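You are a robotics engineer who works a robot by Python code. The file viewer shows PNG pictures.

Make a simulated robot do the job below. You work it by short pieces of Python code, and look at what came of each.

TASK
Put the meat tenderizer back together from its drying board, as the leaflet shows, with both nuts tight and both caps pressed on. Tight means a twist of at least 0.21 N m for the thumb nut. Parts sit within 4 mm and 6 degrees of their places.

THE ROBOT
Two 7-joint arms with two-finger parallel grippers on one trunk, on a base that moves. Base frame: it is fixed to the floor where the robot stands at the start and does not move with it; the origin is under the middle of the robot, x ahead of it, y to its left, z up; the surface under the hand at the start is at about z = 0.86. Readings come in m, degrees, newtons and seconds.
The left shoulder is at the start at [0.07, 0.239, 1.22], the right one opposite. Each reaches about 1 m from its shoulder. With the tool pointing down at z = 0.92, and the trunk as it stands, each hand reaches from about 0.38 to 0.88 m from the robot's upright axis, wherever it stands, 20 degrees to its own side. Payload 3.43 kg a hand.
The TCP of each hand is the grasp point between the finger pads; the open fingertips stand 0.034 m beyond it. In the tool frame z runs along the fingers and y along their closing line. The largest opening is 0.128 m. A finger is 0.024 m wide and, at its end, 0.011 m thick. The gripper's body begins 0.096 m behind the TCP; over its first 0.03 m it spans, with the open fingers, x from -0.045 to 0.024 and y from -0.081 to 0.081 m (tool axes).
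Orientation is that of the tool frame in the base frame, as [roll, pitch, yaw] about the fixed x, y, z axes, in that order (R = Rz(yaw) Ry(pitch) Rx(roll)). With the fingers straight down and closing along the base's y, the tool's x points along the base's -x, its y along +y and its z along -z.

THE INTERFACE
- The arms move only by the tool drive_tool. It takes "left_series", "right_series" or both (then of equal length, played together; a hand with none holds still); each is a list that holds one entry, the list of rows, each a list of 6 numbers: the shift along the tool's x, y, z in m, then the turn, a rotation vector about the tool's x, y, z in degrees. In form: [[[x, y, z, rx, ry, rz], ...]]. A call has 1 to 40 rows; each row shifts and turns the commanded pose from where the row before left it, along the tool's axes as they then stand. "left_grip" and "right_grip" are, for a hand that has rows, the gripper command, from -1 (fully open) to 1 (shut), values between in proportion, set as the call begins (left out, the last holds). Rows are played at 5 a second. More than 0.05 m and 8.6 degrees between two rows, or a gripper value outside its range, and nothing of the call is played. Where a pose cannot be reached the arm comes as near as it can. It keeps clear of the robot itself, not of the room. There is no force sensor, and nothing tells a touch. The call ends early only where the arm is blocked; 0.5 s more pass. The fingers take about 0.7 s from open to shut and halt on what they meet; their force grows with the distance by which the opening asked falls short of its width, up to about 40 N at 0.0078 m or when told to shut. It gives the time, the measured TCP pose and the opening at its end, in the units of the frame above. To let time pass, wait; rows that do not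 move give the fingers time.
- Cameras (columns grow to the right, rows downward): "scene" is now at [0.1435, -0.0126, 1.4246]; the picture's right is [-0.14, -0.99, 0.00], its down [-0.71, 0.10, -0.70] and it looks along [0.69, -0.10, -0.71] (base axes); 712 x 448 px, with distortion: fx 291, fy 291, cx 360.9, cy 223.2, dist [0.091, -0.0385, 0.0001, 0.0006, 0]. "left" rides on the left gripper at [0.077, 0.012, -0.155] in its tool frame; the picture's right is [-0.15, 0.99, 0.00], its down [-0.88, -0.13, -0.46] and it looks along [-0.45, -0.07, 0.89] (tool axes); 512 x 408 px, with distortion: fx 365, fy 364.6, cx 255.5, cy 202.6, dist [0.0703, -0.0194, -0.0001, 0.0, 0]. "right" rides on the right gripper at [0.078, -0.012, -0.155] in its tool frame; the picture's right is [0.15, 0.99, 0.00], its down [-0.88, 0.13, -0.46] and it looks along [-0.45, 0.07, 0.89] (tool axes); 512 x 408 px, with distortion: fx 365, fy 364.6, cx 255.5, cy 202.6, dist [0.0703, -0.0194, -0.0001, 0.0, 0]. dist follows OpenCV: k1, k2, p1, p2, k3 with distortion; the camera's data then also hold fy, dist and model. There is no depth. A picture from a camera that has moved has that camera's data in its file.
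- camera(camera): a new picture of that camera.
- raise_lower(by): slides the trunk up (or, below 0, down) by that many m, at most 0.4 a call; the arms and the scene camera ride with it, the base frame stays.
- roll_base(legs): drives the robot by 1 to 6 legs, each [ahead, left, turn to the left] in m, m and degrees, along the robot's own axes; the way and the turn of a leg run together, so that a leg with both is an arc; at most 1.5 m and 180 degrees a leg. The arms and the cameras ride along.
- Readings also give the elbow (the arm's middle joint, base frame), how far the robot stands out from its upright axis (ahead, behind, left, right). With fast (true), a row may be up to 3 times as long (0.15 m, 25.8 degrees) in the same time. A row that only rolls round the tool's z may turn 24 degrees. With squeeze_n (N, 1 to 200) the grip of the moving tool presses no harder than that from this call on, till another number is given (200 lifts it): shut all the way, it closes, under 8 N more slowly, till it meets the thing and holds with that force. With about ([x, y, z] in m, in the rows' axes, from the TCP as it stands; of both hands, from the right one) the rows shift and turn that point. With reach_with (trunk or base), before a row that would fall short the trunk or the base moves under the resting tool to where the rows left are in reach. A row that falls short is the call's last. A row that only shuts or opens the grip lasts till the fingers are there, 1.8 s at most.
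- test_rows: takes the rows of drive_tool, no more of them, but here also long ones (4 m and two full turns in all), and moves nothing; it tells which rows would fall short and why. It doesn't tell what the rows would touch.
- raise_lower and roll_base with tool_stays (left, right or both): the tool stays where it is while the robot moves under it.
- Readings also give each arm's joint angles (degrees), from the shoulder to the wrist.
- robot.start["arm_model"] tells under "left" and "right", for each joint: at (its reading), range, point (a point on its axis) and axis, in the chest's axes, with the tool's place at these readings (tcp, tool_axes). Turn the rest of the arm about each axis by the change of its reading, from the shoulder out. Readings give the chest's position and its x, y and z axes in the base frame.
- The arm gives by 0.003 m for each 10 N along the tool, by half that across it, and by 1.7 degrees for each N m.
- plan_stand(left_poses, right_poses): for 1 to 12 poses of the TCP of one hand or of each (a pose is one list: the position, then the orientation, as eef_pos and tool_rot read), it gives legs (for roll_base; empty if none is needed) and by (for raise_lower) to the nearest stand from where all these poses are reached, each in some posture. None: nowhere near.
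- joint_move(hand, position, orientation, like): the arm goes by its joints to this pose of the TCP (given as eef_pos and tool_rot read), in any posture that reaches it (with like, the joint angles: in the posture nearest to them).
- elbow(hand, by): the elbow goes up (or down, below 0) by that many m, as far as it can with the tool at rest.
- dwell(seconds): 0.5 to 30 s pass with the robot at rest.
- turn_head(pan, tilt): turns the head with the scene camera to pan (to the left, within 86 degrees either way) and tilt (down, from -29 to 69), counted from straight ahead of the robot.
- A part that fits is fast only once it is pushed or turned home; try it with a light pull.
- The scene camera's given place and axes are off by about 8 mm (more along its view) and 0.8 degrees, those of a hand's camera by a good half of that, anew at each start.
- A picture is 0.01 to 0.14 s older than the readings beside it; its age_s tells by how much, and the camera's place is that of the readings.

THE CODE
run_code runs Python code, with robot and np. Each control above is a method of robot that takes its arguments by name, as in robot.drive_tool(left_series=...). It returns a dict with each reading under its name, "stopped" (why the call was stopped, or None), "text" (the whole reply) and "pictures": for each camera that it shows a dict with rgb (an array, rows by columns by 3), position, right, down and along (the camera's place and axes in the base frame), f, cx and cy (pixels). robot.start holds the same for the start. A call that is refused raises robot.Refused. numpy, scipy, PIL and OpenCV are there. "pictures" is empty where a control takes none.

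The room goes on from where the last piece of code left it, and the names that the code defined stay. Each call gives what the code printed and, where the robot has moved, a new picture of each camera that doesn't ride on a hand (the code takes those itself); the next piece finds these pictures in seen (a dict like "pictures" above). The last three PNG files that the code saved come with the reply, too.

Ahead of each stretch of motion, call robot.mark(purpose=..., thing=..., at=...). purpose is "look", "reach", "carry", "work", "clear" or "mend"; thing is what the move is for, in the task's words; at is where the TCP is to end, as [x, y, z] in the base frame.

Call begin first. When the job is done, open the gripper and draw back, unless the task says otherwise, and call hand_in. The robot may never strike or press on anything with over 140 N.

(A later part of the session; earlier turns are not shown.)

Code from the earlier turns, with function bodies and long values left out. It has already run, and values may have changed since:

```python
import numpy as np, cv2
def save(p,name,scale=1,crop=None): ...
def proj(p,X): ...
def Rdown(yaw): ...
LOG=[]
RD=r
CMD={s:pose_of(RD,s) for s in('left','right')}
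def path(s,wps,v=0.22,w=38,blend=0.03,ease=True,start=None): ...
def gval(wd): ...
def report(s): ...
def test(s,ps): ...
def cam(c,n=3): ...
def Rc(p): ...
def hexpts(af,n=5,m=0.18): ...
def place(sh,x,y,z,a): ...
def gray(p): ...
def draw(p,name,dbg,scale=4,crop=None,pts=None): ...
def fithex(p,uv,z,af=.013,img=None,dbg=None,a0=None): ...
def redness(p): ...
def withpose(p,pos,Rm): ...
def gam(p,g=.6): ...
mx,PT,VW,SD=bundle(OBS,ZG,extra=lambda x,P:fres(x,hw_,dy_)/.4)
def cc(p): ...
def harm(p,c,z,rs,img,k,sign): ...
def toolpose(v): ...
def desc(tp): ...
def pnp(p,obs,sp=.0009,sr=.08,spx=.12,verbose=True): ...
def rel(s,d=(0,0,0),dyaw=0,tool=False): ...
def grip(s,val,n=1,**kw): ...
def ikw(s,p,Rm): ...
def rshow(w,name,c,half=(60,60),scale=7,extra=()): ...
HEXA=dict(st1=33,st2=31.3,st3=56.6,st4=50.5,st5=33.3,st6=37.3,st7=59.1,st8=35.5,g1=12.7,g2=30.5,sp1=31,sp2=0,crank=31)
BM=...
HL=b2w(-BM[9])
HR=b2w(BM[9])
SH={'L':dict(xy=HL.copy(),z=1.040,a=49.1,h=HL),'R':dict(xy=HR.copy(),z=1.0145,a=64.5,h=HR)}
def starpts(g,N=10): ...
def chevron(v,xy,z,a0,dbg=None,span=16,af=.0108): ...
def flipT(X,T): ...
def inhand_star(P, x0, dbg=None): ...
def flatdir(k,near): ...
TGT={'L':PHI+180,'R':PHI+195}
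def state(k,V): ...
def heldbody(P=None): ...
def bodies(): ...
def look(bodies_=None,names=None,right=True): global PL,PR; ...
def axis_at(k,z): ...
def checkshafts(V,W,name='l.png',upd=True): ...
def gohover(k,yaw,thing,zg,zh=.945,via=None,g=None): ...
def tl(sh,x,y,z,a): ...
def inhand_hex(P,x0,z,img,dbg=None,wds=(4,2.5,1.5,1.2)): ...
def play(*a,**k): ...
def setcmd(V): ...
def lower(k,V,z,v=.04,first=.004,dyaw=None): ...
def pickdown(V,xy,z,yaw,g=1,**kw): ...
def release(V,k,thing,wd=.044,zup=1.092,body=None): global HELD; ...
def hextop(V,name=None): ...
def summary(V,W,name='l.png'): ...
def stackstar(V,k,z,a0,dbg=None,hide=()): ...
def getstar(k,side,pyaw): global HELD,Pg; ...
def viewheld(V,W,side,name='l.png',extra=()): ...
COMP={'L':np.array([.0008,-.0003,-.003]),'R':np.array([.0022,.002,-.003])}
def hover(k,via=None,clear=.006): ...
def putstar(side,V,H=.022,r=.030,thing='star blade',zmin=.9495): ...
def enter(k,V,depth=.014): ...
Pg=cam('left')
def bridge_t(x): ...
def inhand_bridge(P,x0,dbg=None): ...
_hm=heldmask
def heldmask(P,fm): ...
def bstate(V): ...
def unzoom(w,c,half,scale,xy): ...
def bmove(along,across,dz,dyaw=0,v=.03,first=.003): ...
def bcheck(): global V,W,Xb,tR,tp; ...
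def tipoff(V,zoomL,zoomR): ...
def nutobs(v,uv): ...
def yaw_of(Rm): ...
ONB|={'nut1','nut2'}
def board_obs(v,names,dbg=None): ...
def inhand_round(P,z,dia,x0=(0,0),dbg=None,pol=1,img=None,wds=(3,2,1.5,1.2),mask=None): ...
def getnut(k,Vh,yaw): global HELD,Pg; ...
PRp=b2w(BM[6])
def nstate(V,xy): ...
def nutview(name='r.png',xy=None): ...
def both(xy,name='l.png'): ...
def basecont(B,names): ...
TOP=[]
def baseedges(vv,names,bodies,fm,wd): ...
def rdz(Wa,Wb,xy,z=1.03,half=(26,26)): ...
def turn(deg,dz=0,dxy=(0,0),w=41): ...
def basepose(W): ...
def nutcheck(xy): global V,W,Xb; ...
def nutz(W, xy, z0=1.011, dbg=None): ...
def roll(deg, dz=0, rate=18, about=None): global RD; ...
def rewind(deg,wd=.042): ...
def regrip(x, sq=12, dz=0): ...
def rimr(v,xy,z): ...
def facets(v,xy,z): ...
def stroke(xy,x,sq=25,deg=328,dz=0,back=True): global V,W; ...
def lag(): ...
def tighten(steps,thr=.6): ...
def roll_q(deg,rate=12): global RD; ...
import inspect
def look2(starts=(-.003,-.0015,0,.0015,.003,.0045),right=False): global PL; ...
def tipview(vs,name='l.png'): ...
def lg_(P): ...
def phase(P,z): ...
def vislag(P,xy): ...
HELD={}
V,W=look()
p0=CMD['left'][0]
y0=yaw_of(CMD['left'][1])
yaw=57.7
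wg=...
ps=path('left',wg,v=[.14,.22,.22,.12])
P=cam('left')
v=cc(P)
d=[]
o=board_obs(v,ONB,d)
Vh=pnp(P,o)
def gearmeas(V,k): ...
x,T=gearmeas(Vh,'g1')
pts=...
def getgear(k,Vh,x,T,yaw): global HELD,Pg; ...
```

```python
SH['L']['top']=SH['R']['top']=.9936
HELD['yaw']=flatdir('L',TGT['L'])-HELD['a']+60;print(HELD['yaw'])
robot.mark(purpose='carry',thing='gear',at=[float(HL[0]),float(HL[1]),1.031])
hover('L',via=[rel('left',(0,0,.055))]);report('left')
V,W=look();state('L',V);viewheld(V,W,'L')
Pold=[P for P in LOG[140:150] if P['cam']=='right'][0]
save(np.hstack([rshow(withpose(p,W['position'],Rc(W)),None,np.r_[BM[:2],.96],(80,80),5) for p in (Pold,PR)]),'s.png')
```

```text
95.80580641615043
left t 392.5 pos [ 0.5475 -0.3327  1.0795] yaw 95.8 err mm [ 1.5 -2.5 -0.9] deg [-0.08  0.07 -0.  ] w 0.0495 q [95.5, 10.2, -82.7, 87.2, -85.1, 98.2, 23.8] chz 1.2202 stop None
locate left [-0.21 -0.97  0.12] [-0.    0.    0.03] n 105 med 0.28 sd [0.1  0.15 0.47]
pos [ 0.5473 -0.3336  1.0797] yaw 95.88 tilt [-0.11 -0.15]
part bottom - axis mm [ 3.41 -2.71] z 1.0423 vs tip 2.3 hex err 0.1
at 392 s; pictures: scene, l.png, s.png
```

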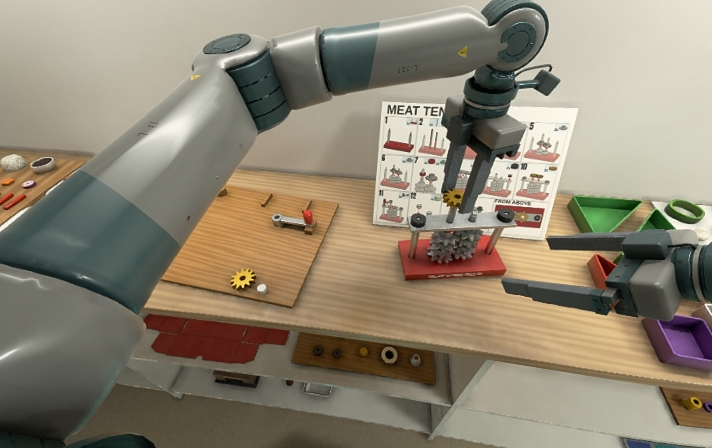

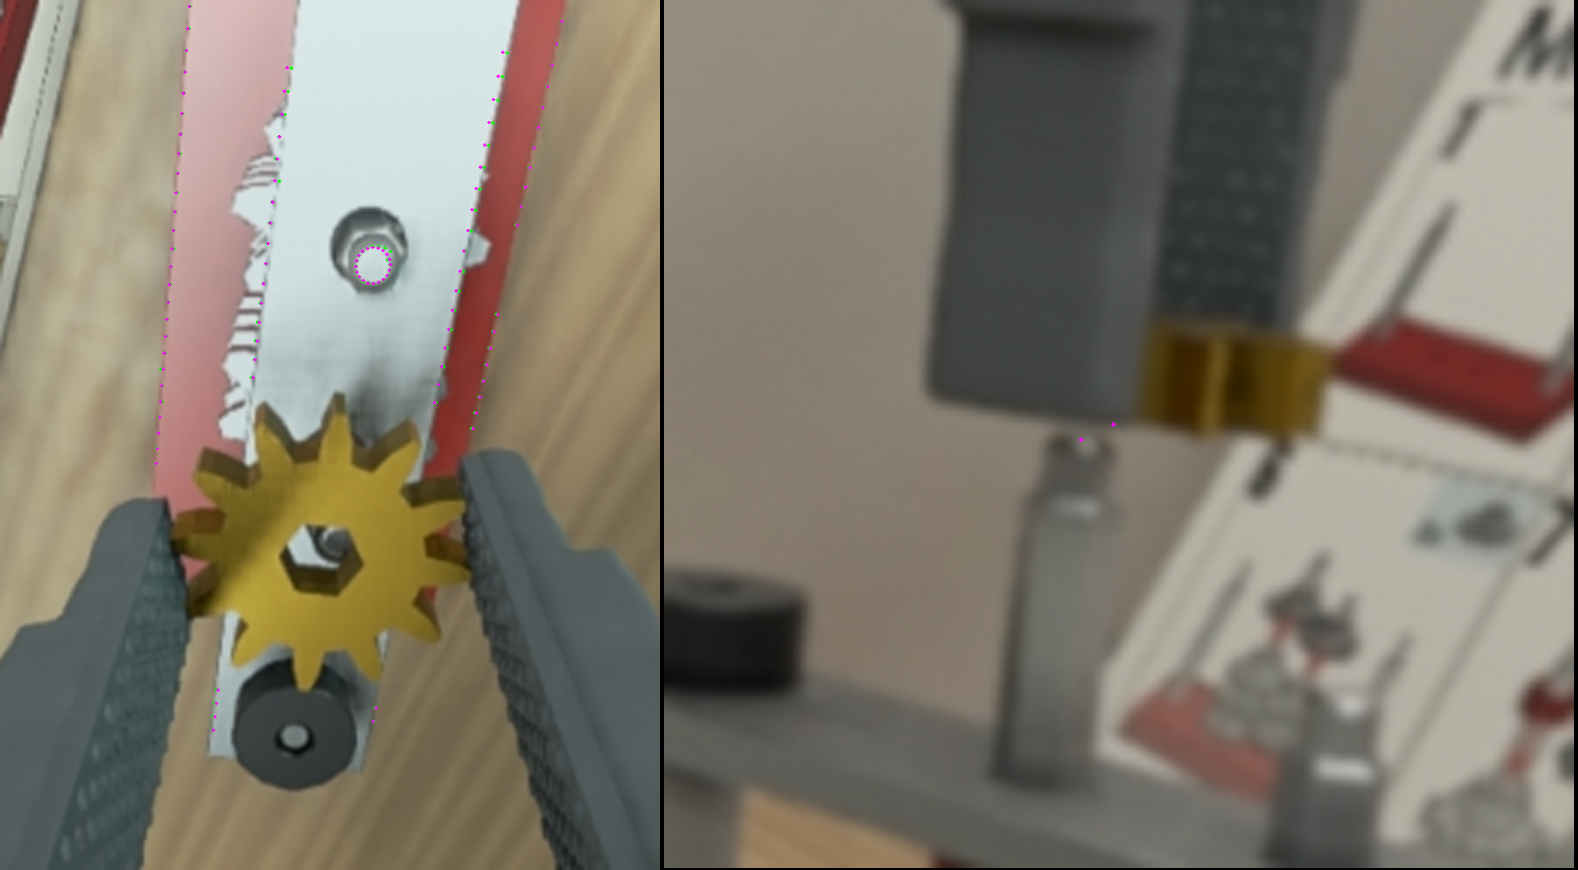

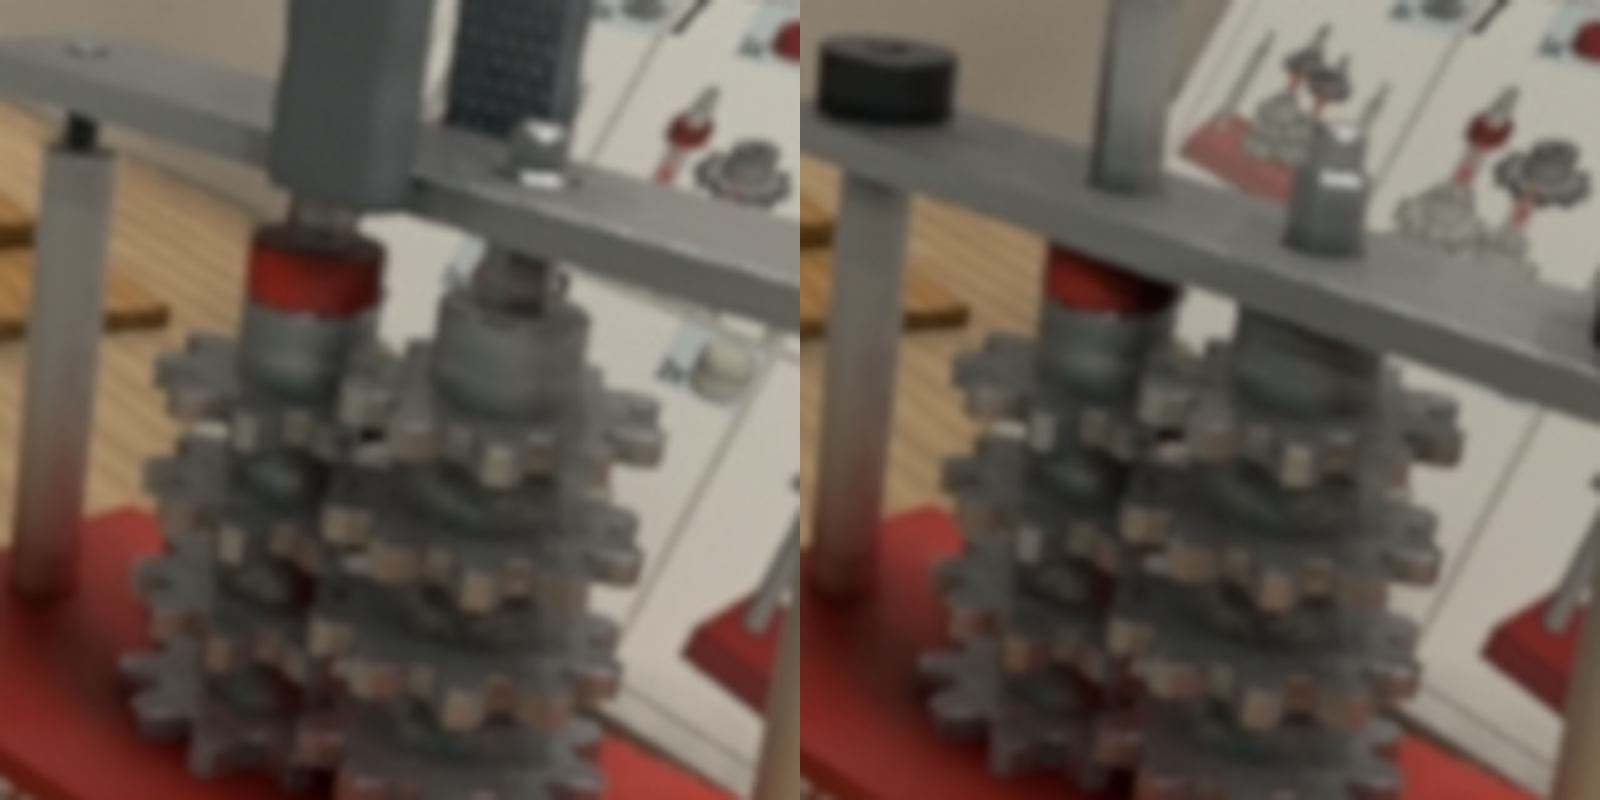

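```python
V,W,ok=enter('L',V);print(ok)
xh=inhand_hex(PL,[*HELD['c'][:2],HELD['a']],HELD['zd']-.012,gray(PL),wds=(2,1.5,1.2))
viewheld(V,W,'L')
```

```text
part bottom - axis mm [ 3.41 -2.71] z 1.0423 vs tip 2.3 hex err 0.1
locate left [-0.32 -1.74 -0.07] [0.   0.02 0.01] n 106 med 0.24 sd [0.12 0.15 0.44]
pos [ 0.5432 -0.3302  1.08  ] yaw 95.90 tilt [-0.11 -0.05]
part bottom - axis mm [-0.69  0.78] z 1.0425 vs tip 2.5 hex err 0.1
locate left [-0.33 -0.12  0.26] [-0.   -0.03  0.04] n 104 med 0.26 sd [0.1  0.14 0.42]
pos [ 0.5439 -0.3308  1.0637] yaw 95.82 tilt [-0.16 -0.06]
part bottom - axis mm [0.02 0.18] z 1.0262 vs tip -13.8 hex err 0.0
True
in hand hex [-0.45 -0.11 12.75] flat ang 44.7 res 0.06
at 394 s; pictures: scene, l.png
```

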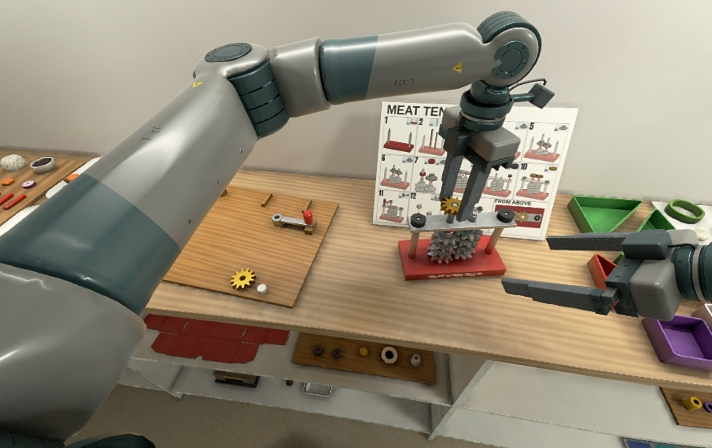

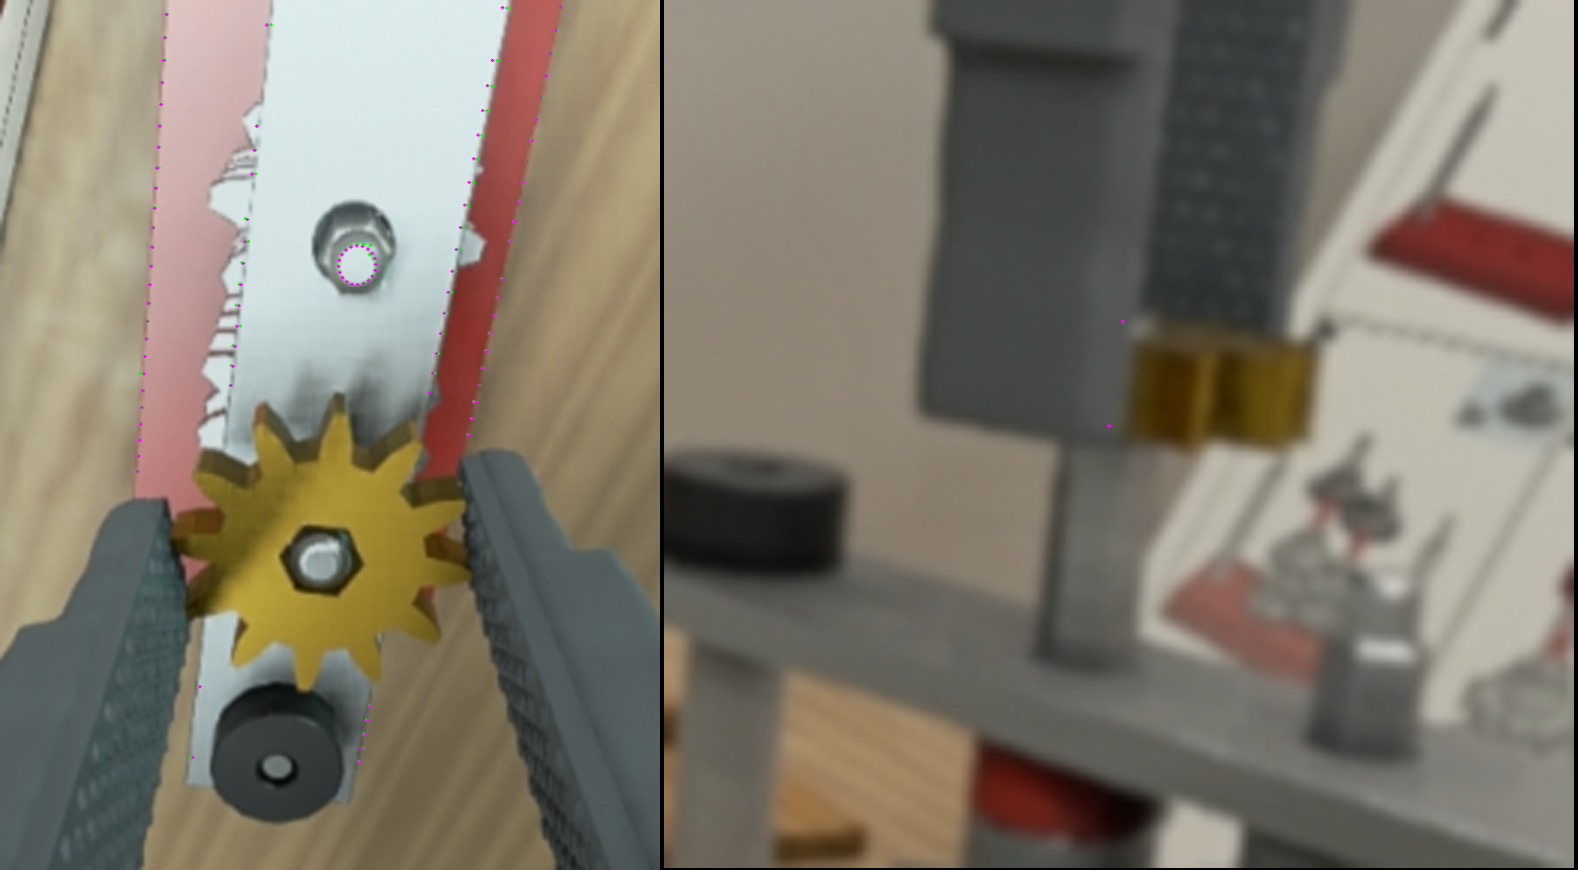

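```python
lower('L',V,.9932,v=.06);V,W=look();state('L',V)
xh=inhand_hex(PL,[*HELD['c'][:2],HELD['a']],HELD['zd']-.012,gray(PL),wds=(2,1.5,1.2))
viewheld(V,W,'L')
p0=CMD['left'][0];y0=yaw_of(CMD['left'][1])
for yaw in (46,106):
    wg=[([p0[0],p0[1],1.094],y0),(np.r_[HL+[.02,.10],1.096],y0+(yaw-y0)*.25),(np.r_[PT['g2'][:2],.995],yaw),(np.r_[PT['g2'][:2],.945],yaw),(np.r_[PT['g2'][:2],.9035],yaw)]
    ps=path('left',wg,v=[.14,.22,.22,.12,.1]);print(len(ps));test('left',ps);print(ikw('left',wg[-1][0],Rdown(yaw)))
```

```text
locate left [-0.01 -0.61  1.37] [ 0.   -0.    0.05] n 99 med 0.31 sd [0.07 0.13 0.39]
pos [ 0.5435 -0.3312  1.0303] yaw 95.86 tilt [0.25 0.03]
part bottom - axis mm [-0.14 -0.17] z 0.9929 vs tip -47.1 hex err 0.1
in hand hex [-1.11 -0.27 13.65] flat ang 46.3 res 0.18
19
every row is in reach
(array([  78.,   73.,  -91.,  131., -101.,   83.,  -45.]), np.float64(0.0), 13, array([0.56 , 0.441, 1.188]))
19
every row is in reach
(array([  78.,   73.,  -91.,  131., -101.,   83.,   15.]), np.float64(0.0), 13, array([0.56 , 0.441, 1.188]))
at 396 s; pictures: scene, l.png
```

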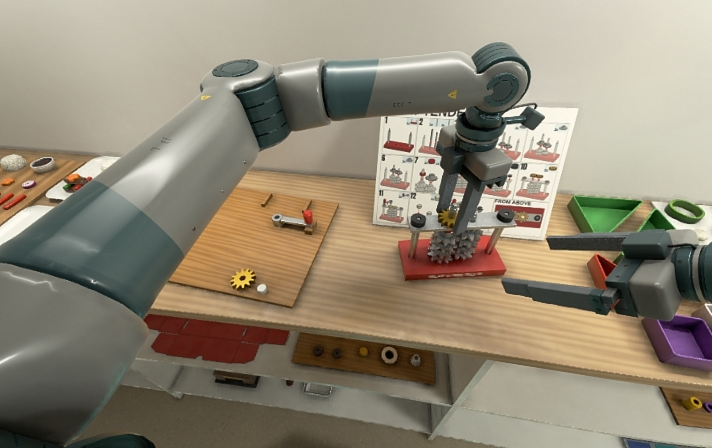

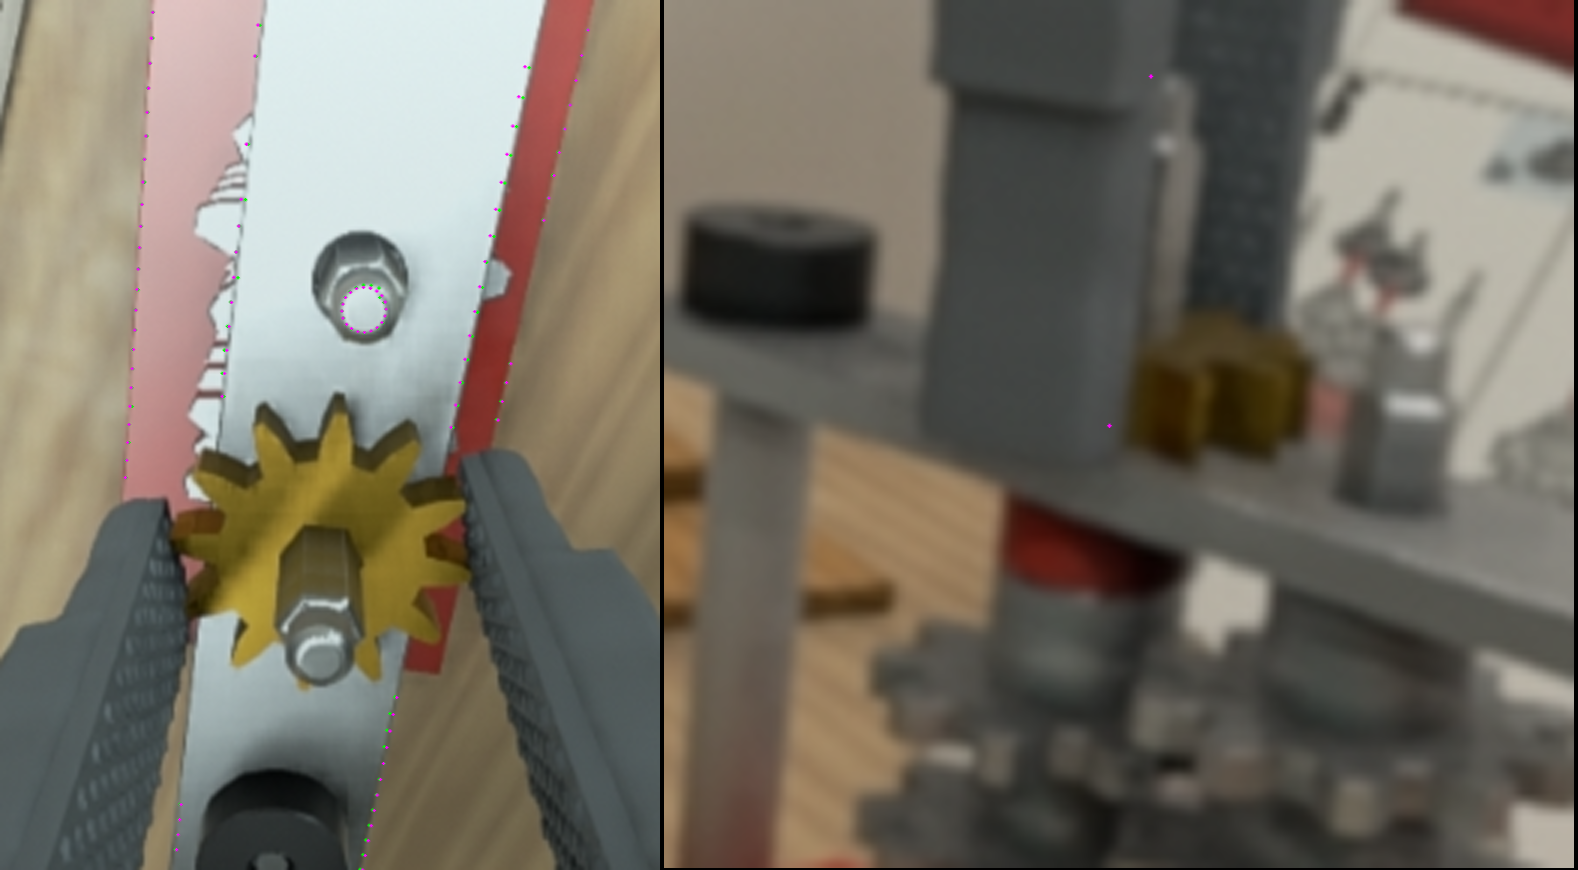

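```python
robot.mark(purpose='clear',thing='gear',at=[float(HL[0]),float(HL[1]),1.094])
setcmd(V);grip('left',gval(.072),2,quiet=True);HELD={}
TOP.append((HL,.9936,HL,1.0056,.027))
V,W=look();setcmd(V);Vg1=V
print('teeth',harm(V,HL,1.0056,[.020,.021,.022,.023],redness(V) if False else -V['f32'][...,2],12,1))
save(draw(gam(V,.9),None,[],4,(170,60,350,260)),'s.png')
p0=CMD['left'][0];y0=yaw_of(CMD['left'][1]);yaw=46
robot.mark(purpose='reach',thing='gear',at=[float(PT['g2'][0]),float(PT['g2'][1]),.9035])
wg=[([p0[0],p0[1],1.096],y0),(np.r_[HL+[.02,.10],1.098],y0+(yaw-y0)*.25),(np.r_[PT['g2'][:2],.995],yaw),(np.r_[PT['g2'][:2],.945],yaw)]
play(left=path('left',wg,v=[.14,.22,.22,.12]),quiet=True);report('left')
P=cam('left');v=cc(P);d=[];o=board_obs(v,ONB,d);print([a[2] for a in o]);Vh=pnp(P,o);Vh['dbg']=d;print(desc(toolpose(Vh)),desc(toolpose(v)))
x,T=gearmeas(Vh,'g2');Vg2h=Vh
save(draw(gam(Vh,.8),None,d,2),'l.png')
```

```text
locate left [ 0.17 -0.24  0.61] [0.   0.   0.03] n 124 med 0.26 sd [0.05 0.12 0.32]
pos [ 0.5439 -0.3314  1.0305] yaw 95.96 tilt [0.24 0.14]
teeth (np.float64(18.020234247919753), np.float64(7.862699982900029))
left t 401.0 pos [0.6014 0.1109 0.9443] yaw 46.0 err mm [ 1.6  1.7 -0.7] deg [-0.16 -0.06  0.  ] w 0.0718 q [78.1, 74.1, -83.6, 132.4, -96.1, 88.2, -45.6] chz 1.2207 stop None
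['g2']
pnp [-0.12 -0.45 -0.13] [-0.  0. -0.] res [0.]
pos [0.6003 0.1116 0.9453] yaw 46.15 tilt [ 0.15 -0.23] pos [0.6004 0.112  0.9455] yaw 46.15 tilt [ 0.15 -0.23]
g2 hex [ 0.5998  0.1092  0.0126 33.8019] res 0.05 teeth (np.float64(3.319952502399213), np.float64(40.846121634074365))
at 401 s; pictures: scene, s.png, l.png
```

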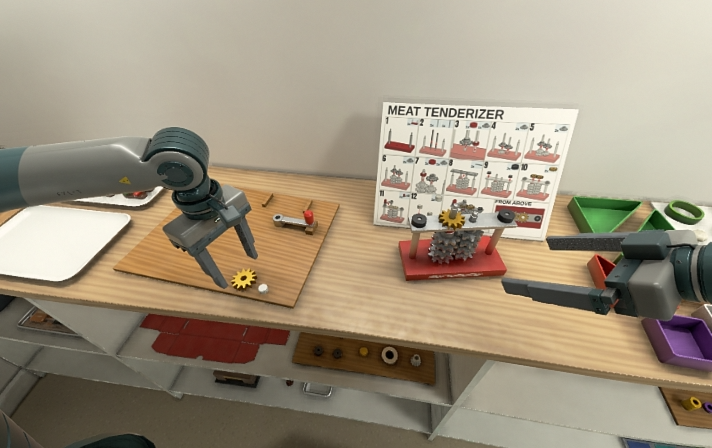

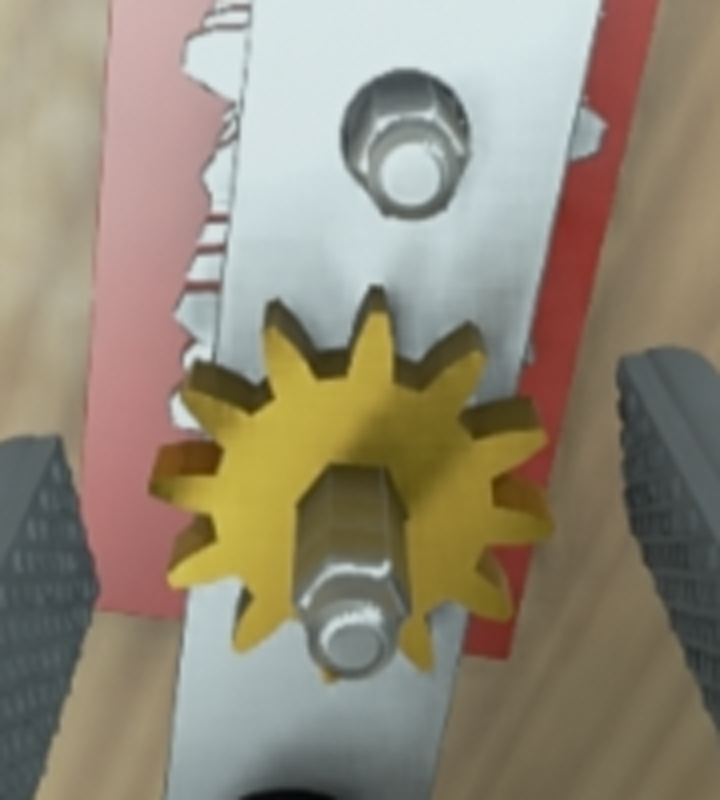

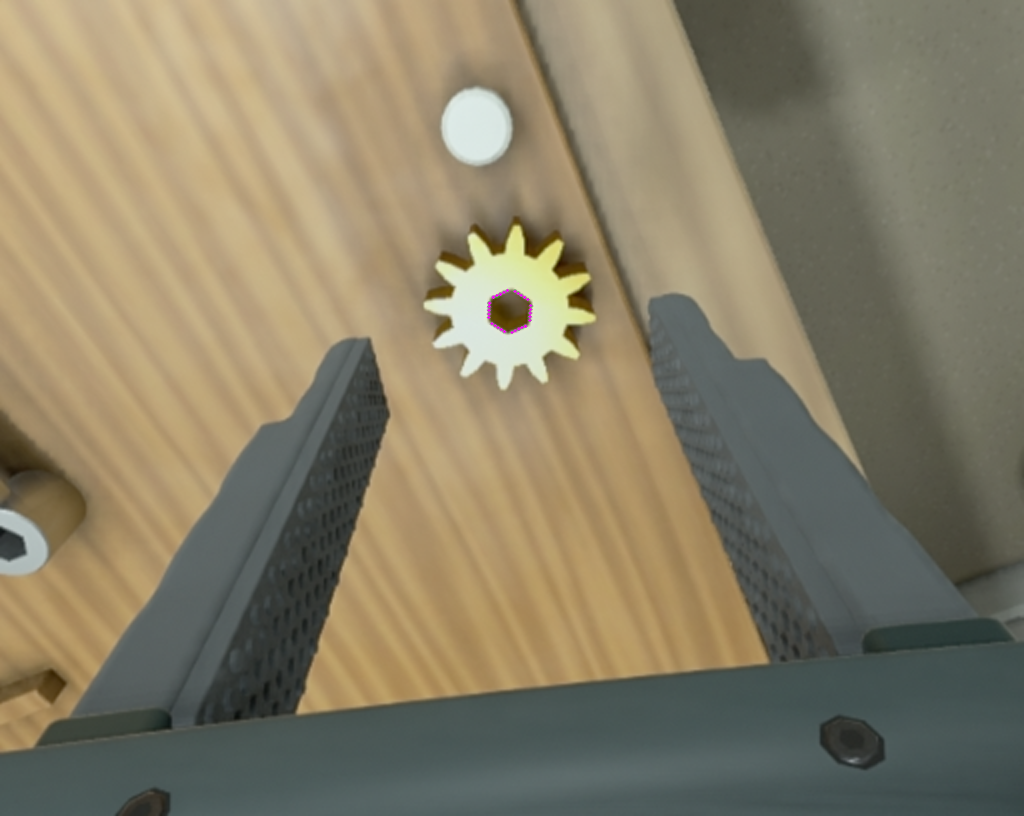

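```python
getgear('g2',Vh,x,T,48.5);Pg2=Pg
```

```text
left t 403.3 pos [0.6001 0.1082 0.9039] yaw 48.4 err mm [ 0.3 -1.   0.4] deg [0.   0.   0.09] w 0.0494 q [73.3, 72.9, -85.5, 131.2, -101.4, 84.6, -42.8] chz 1.2207 stop None
in hand hex [-1.35 -0.15 12.64] flat ang 14.6 res 0.07
zg 0.9039850908674253 a0 15.301916244174585
{'c': array([-0.0013, -0.0001,  0.037 ]), 'a': np.float64(14.642302551383814), 'r': 0.028, 'h': 0.012, 'H': 0.012, 'zd': np.float64(0.036985090867425297)}
at 403 s; pictures: scene, l.png
```

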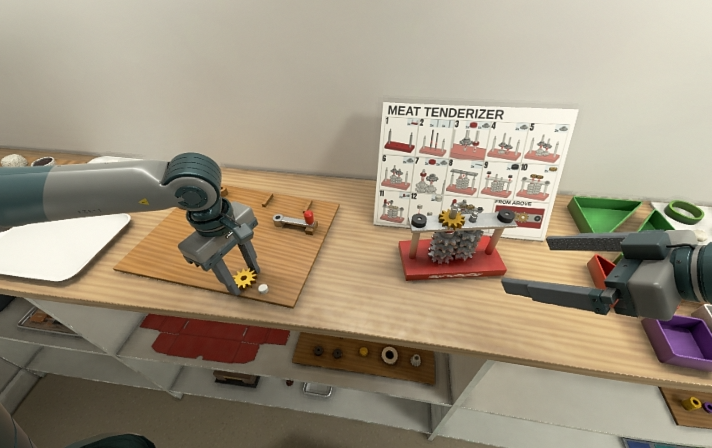

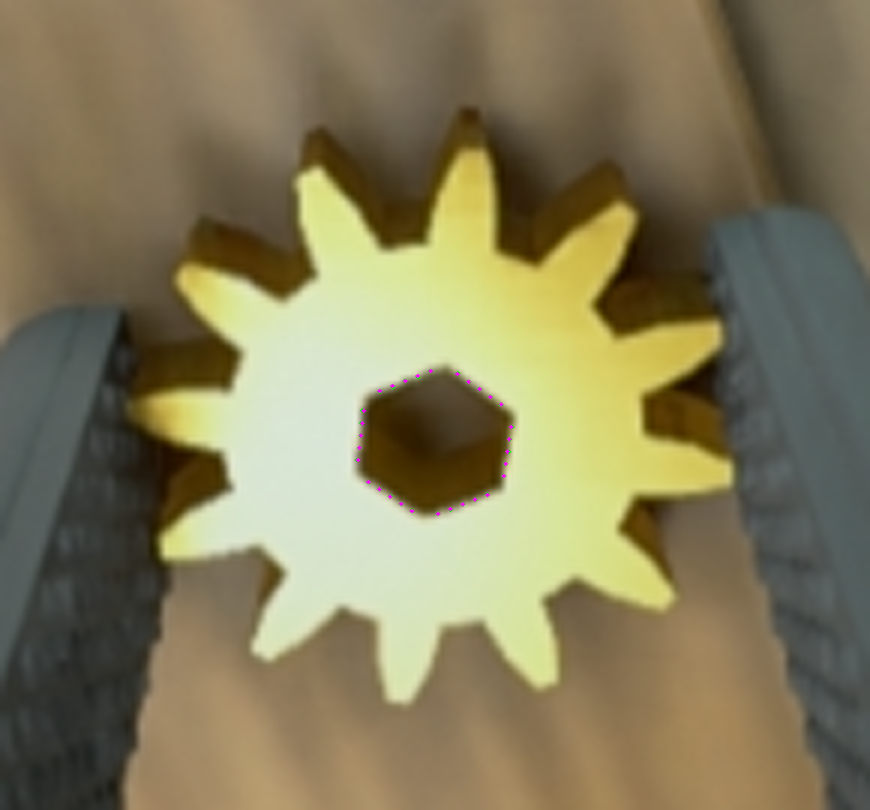

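```python
hx=place(hexpts(.012),*HR,1.0045,SH['R']['a'])[0];hx2=place(hexpts(.012),*HR,.9936,SH['R']['a'])[0]
th_=np.radians(80.5+30*np.arange(12));tips=np.c_[HL[0]+.0255*np.cos(th_),HL[1]+.0255*np.sin(th_),np.full(12,1.0056)]
save(draw(gam(Vg1,.9),None,[(proj(Vg1,hx),proj(Vg1,hx2)),(proj(Vg1,tips),None)],7,(195,65,320,240)),'s.png')
HELD['yaw']=flatdir('R',TGT['R'])-HELD['a'];print(HELD['yaw'])
COMP['R']=np.array([.001,.0005,-.001])
robot.mark(purpose='carry',thing='gear',at=[float(HR[0]),float(HR[1]),1.031])
hover('R',via=[rel('left',(0,0,.055))]);report('left')
V,W=look();state('R',V);viewheld(V,W,'R')
```

```text
79.55769744861618
left t 408.1 pos [ 0.5368 -0.3776  1.054 ] yaw 79.5 err mm [ 0.7 -1.9 -2.5] deg [ 0.06 -0.09 -0.04] w 0.0494 q [94.2, 4.0, -83.7, 79.6, -87.3, 97.2, 5.7] chz 1.2155 stop None
locate left [0.26 1.62 0.47] [-0.   -0.02  0.09] n 112 med 0.29 sd [0.09 0.11 0.2 ]
pos [ 0.5368 -0.3769  1.0556] yaw 79.50 tilt [0.07 0.09]
part bottom - axis mm [ 1.74 -0.59] z 1.0186 vs tip 4.1 hex err -0.1
at 408 s; pictures: scene, s.png, l.png
```

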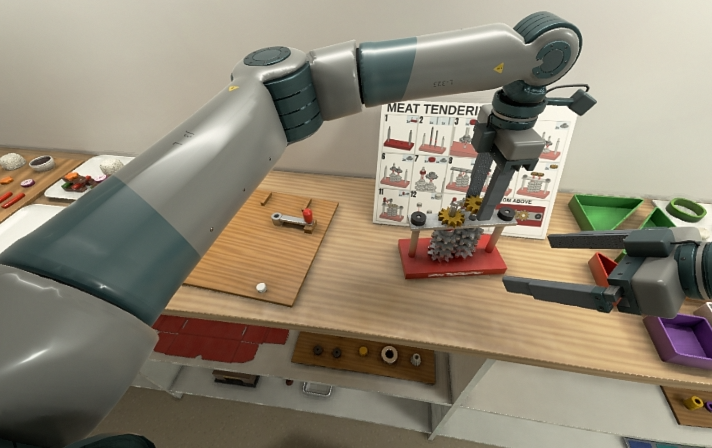

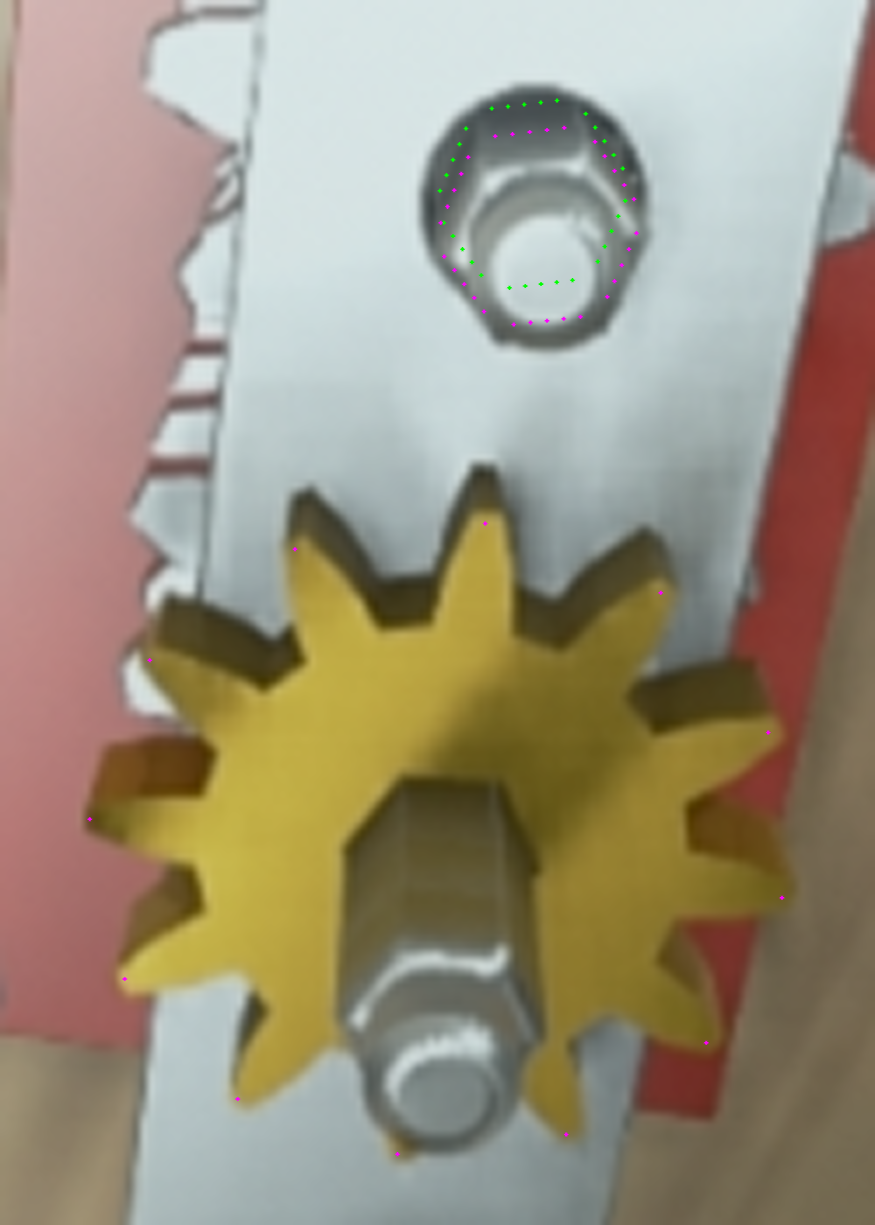

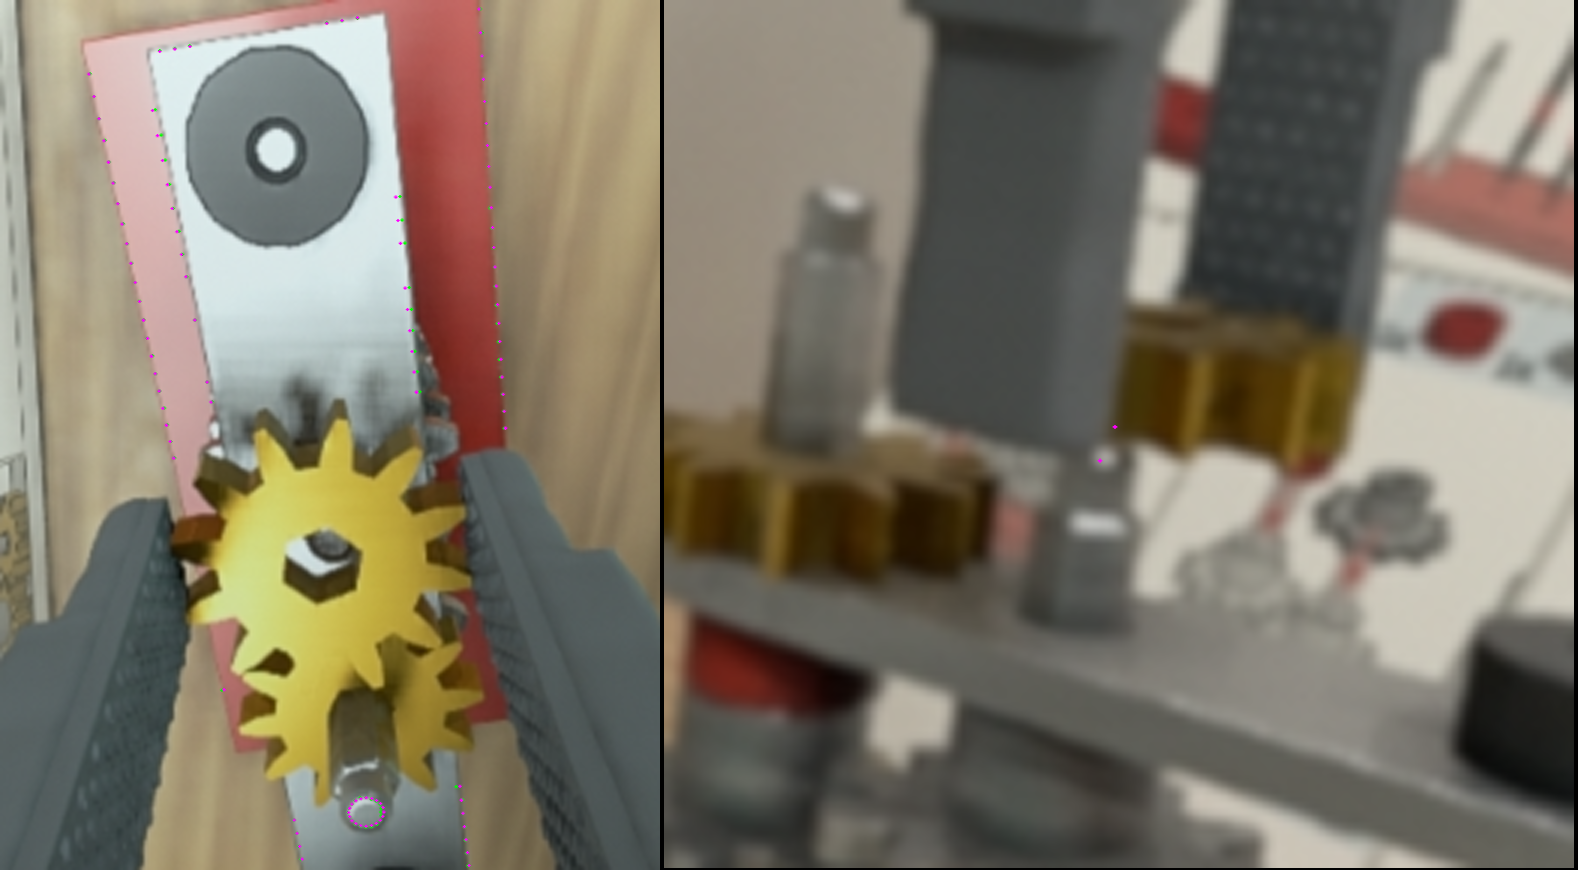

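```python
V,W,ok=enter('R',V,depth=.013);print(ok)
xh=inhand_hex(PL,[*HELD['c'][:2],HELD['a']],HELD['zd']-.012,gray(PL),wds=(2,1.5,1.2))
viewheld(V,W,'R')
```

```text
part bottom - axis mm [ 1.74 -0.59] z 1.0186 vs tip 4.1 hex err -0.1
locate left [-0.08  2.06  0.73] [-0.    0.    0.08] n 108 med 0.3 sd [0.08 0.11 0.18]
pos [ 0.5349 -0.375   1.0382] yaw 79.58 tilt [0.02 0.18]
part bottom - axis mm [-0.24  1.39] z 1.0012 vs tip -13.3 hex err 0.0
True
in hand hex [-1.35 -0.16 12.73] flat ang 14.5 res 0.06
at 409 s; pictures: scene, l.png
```

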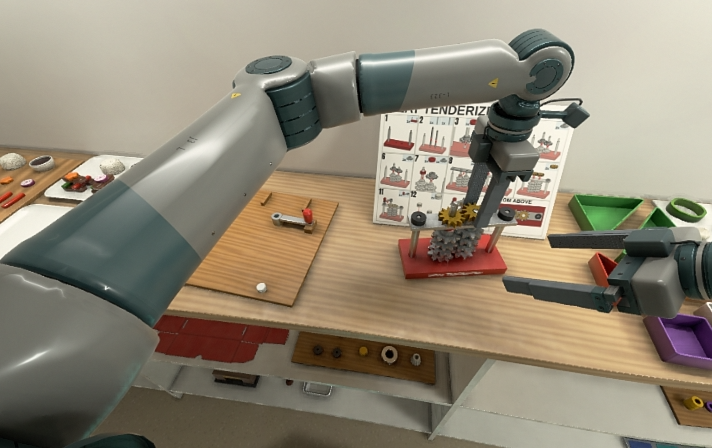

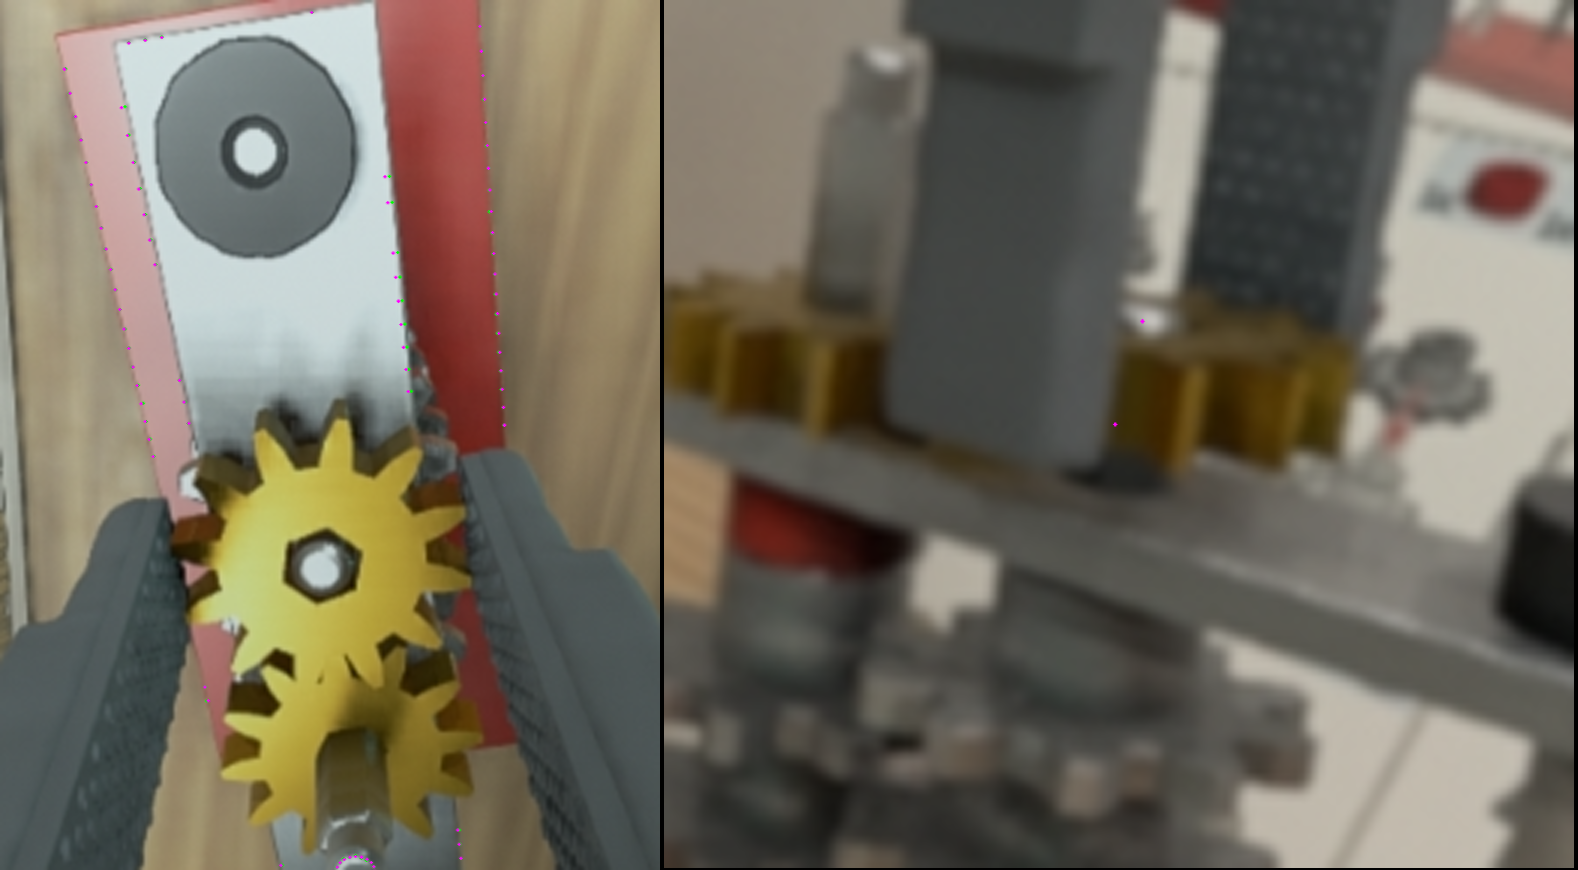

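```python
p0=CMD['left'][0];tp=toolpose(V)[0];setcmd(V)
play(left=path('left',[(np.r_[tp[:2]+[.0001,-.0006],.9933+HELD['c'][2]],yaw_of(CMD['left'][1]))],v=.03),quiet=True)
V,W=look(right=False);Xb,da=state('R',V)
assert Xb[2]<.9952
robot.mark(purpose='clear',thing='gear',at=[float(HR[0]),float(HR[1]),1.096])
setcmd(V);grip('left',gval(.066),2,quiet=True);HELD={}
TOP.append((HR,.9936,HR,1.0056,.027))
V,W=look();setcmd(V);Vg2=V;Wg2=W
th_=np.radians(80.5+30*np.arange(12));tipsL=np.c_[HL[0]+.0255*np.cos(th_),HL[1]+.0255*np.sin(th_),np.full(12,1.0056)]
th_=np.radians(94.2+30*np.arange(12));tipsR=np.c_[HR[0]+.0255*np.cos(th_),HR[1]+.0255*np.sin(th_),np.full(12,1.0056)]
a=draw(gam(V,.9),None,[(proj(V,tipsL),proj(V,tipsR))],5,(190,120,340,320));b=rshow(W,None,np.r_[BM[:2],1.0],(80,70),7)
H=max(a.shape[0],b.shape[0]);save(np.hstack([np.pad(q,((0,H-q.shape[0]),(0,4),(0,0))) for q in(a,b)]),'s.png')
p0=CMD['left'][0];y0=yaw_of(CMD['left'][1]);yaw=61.3
wg=[([p0[0],p0[1],1.098],y0),(np.r_[HL+[.02,.10],1.098],y0+(yaw-y0)*.25),(np.r_[PT['crank'][:2],1.0],yaw),(np.r_[PT['crank'][:2],.948],yaw)]
ps=path('left',wg,v=[.14,.22,.22,.12]);test('left',ps)
```

```text
locate left [0.65 0.64 0.33] [-0.01 -0.    0.09] n 88 med 0.25 sd [0.08 0.1  0.18]
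pos [ 0.5349 -0.3751  1.0309] yaw 79.63 tilt [0.03 0.38]
part bottom - axis mm [-0.26  1.41] z 0.9940 vs tip -20.5 hex err 0.1
locate left [ 0.47 -0.34  0.79] [0.01 0.04 0.09] n 117 med 0.39 sd [0.1  0.21 0.35]
pos [ 0.5345 -0.3779  1.0308] yaw 79.49 tilt [-0.05 -0.1 ]
every row is in reach
at 411 s; pictures: scene, s.png
```

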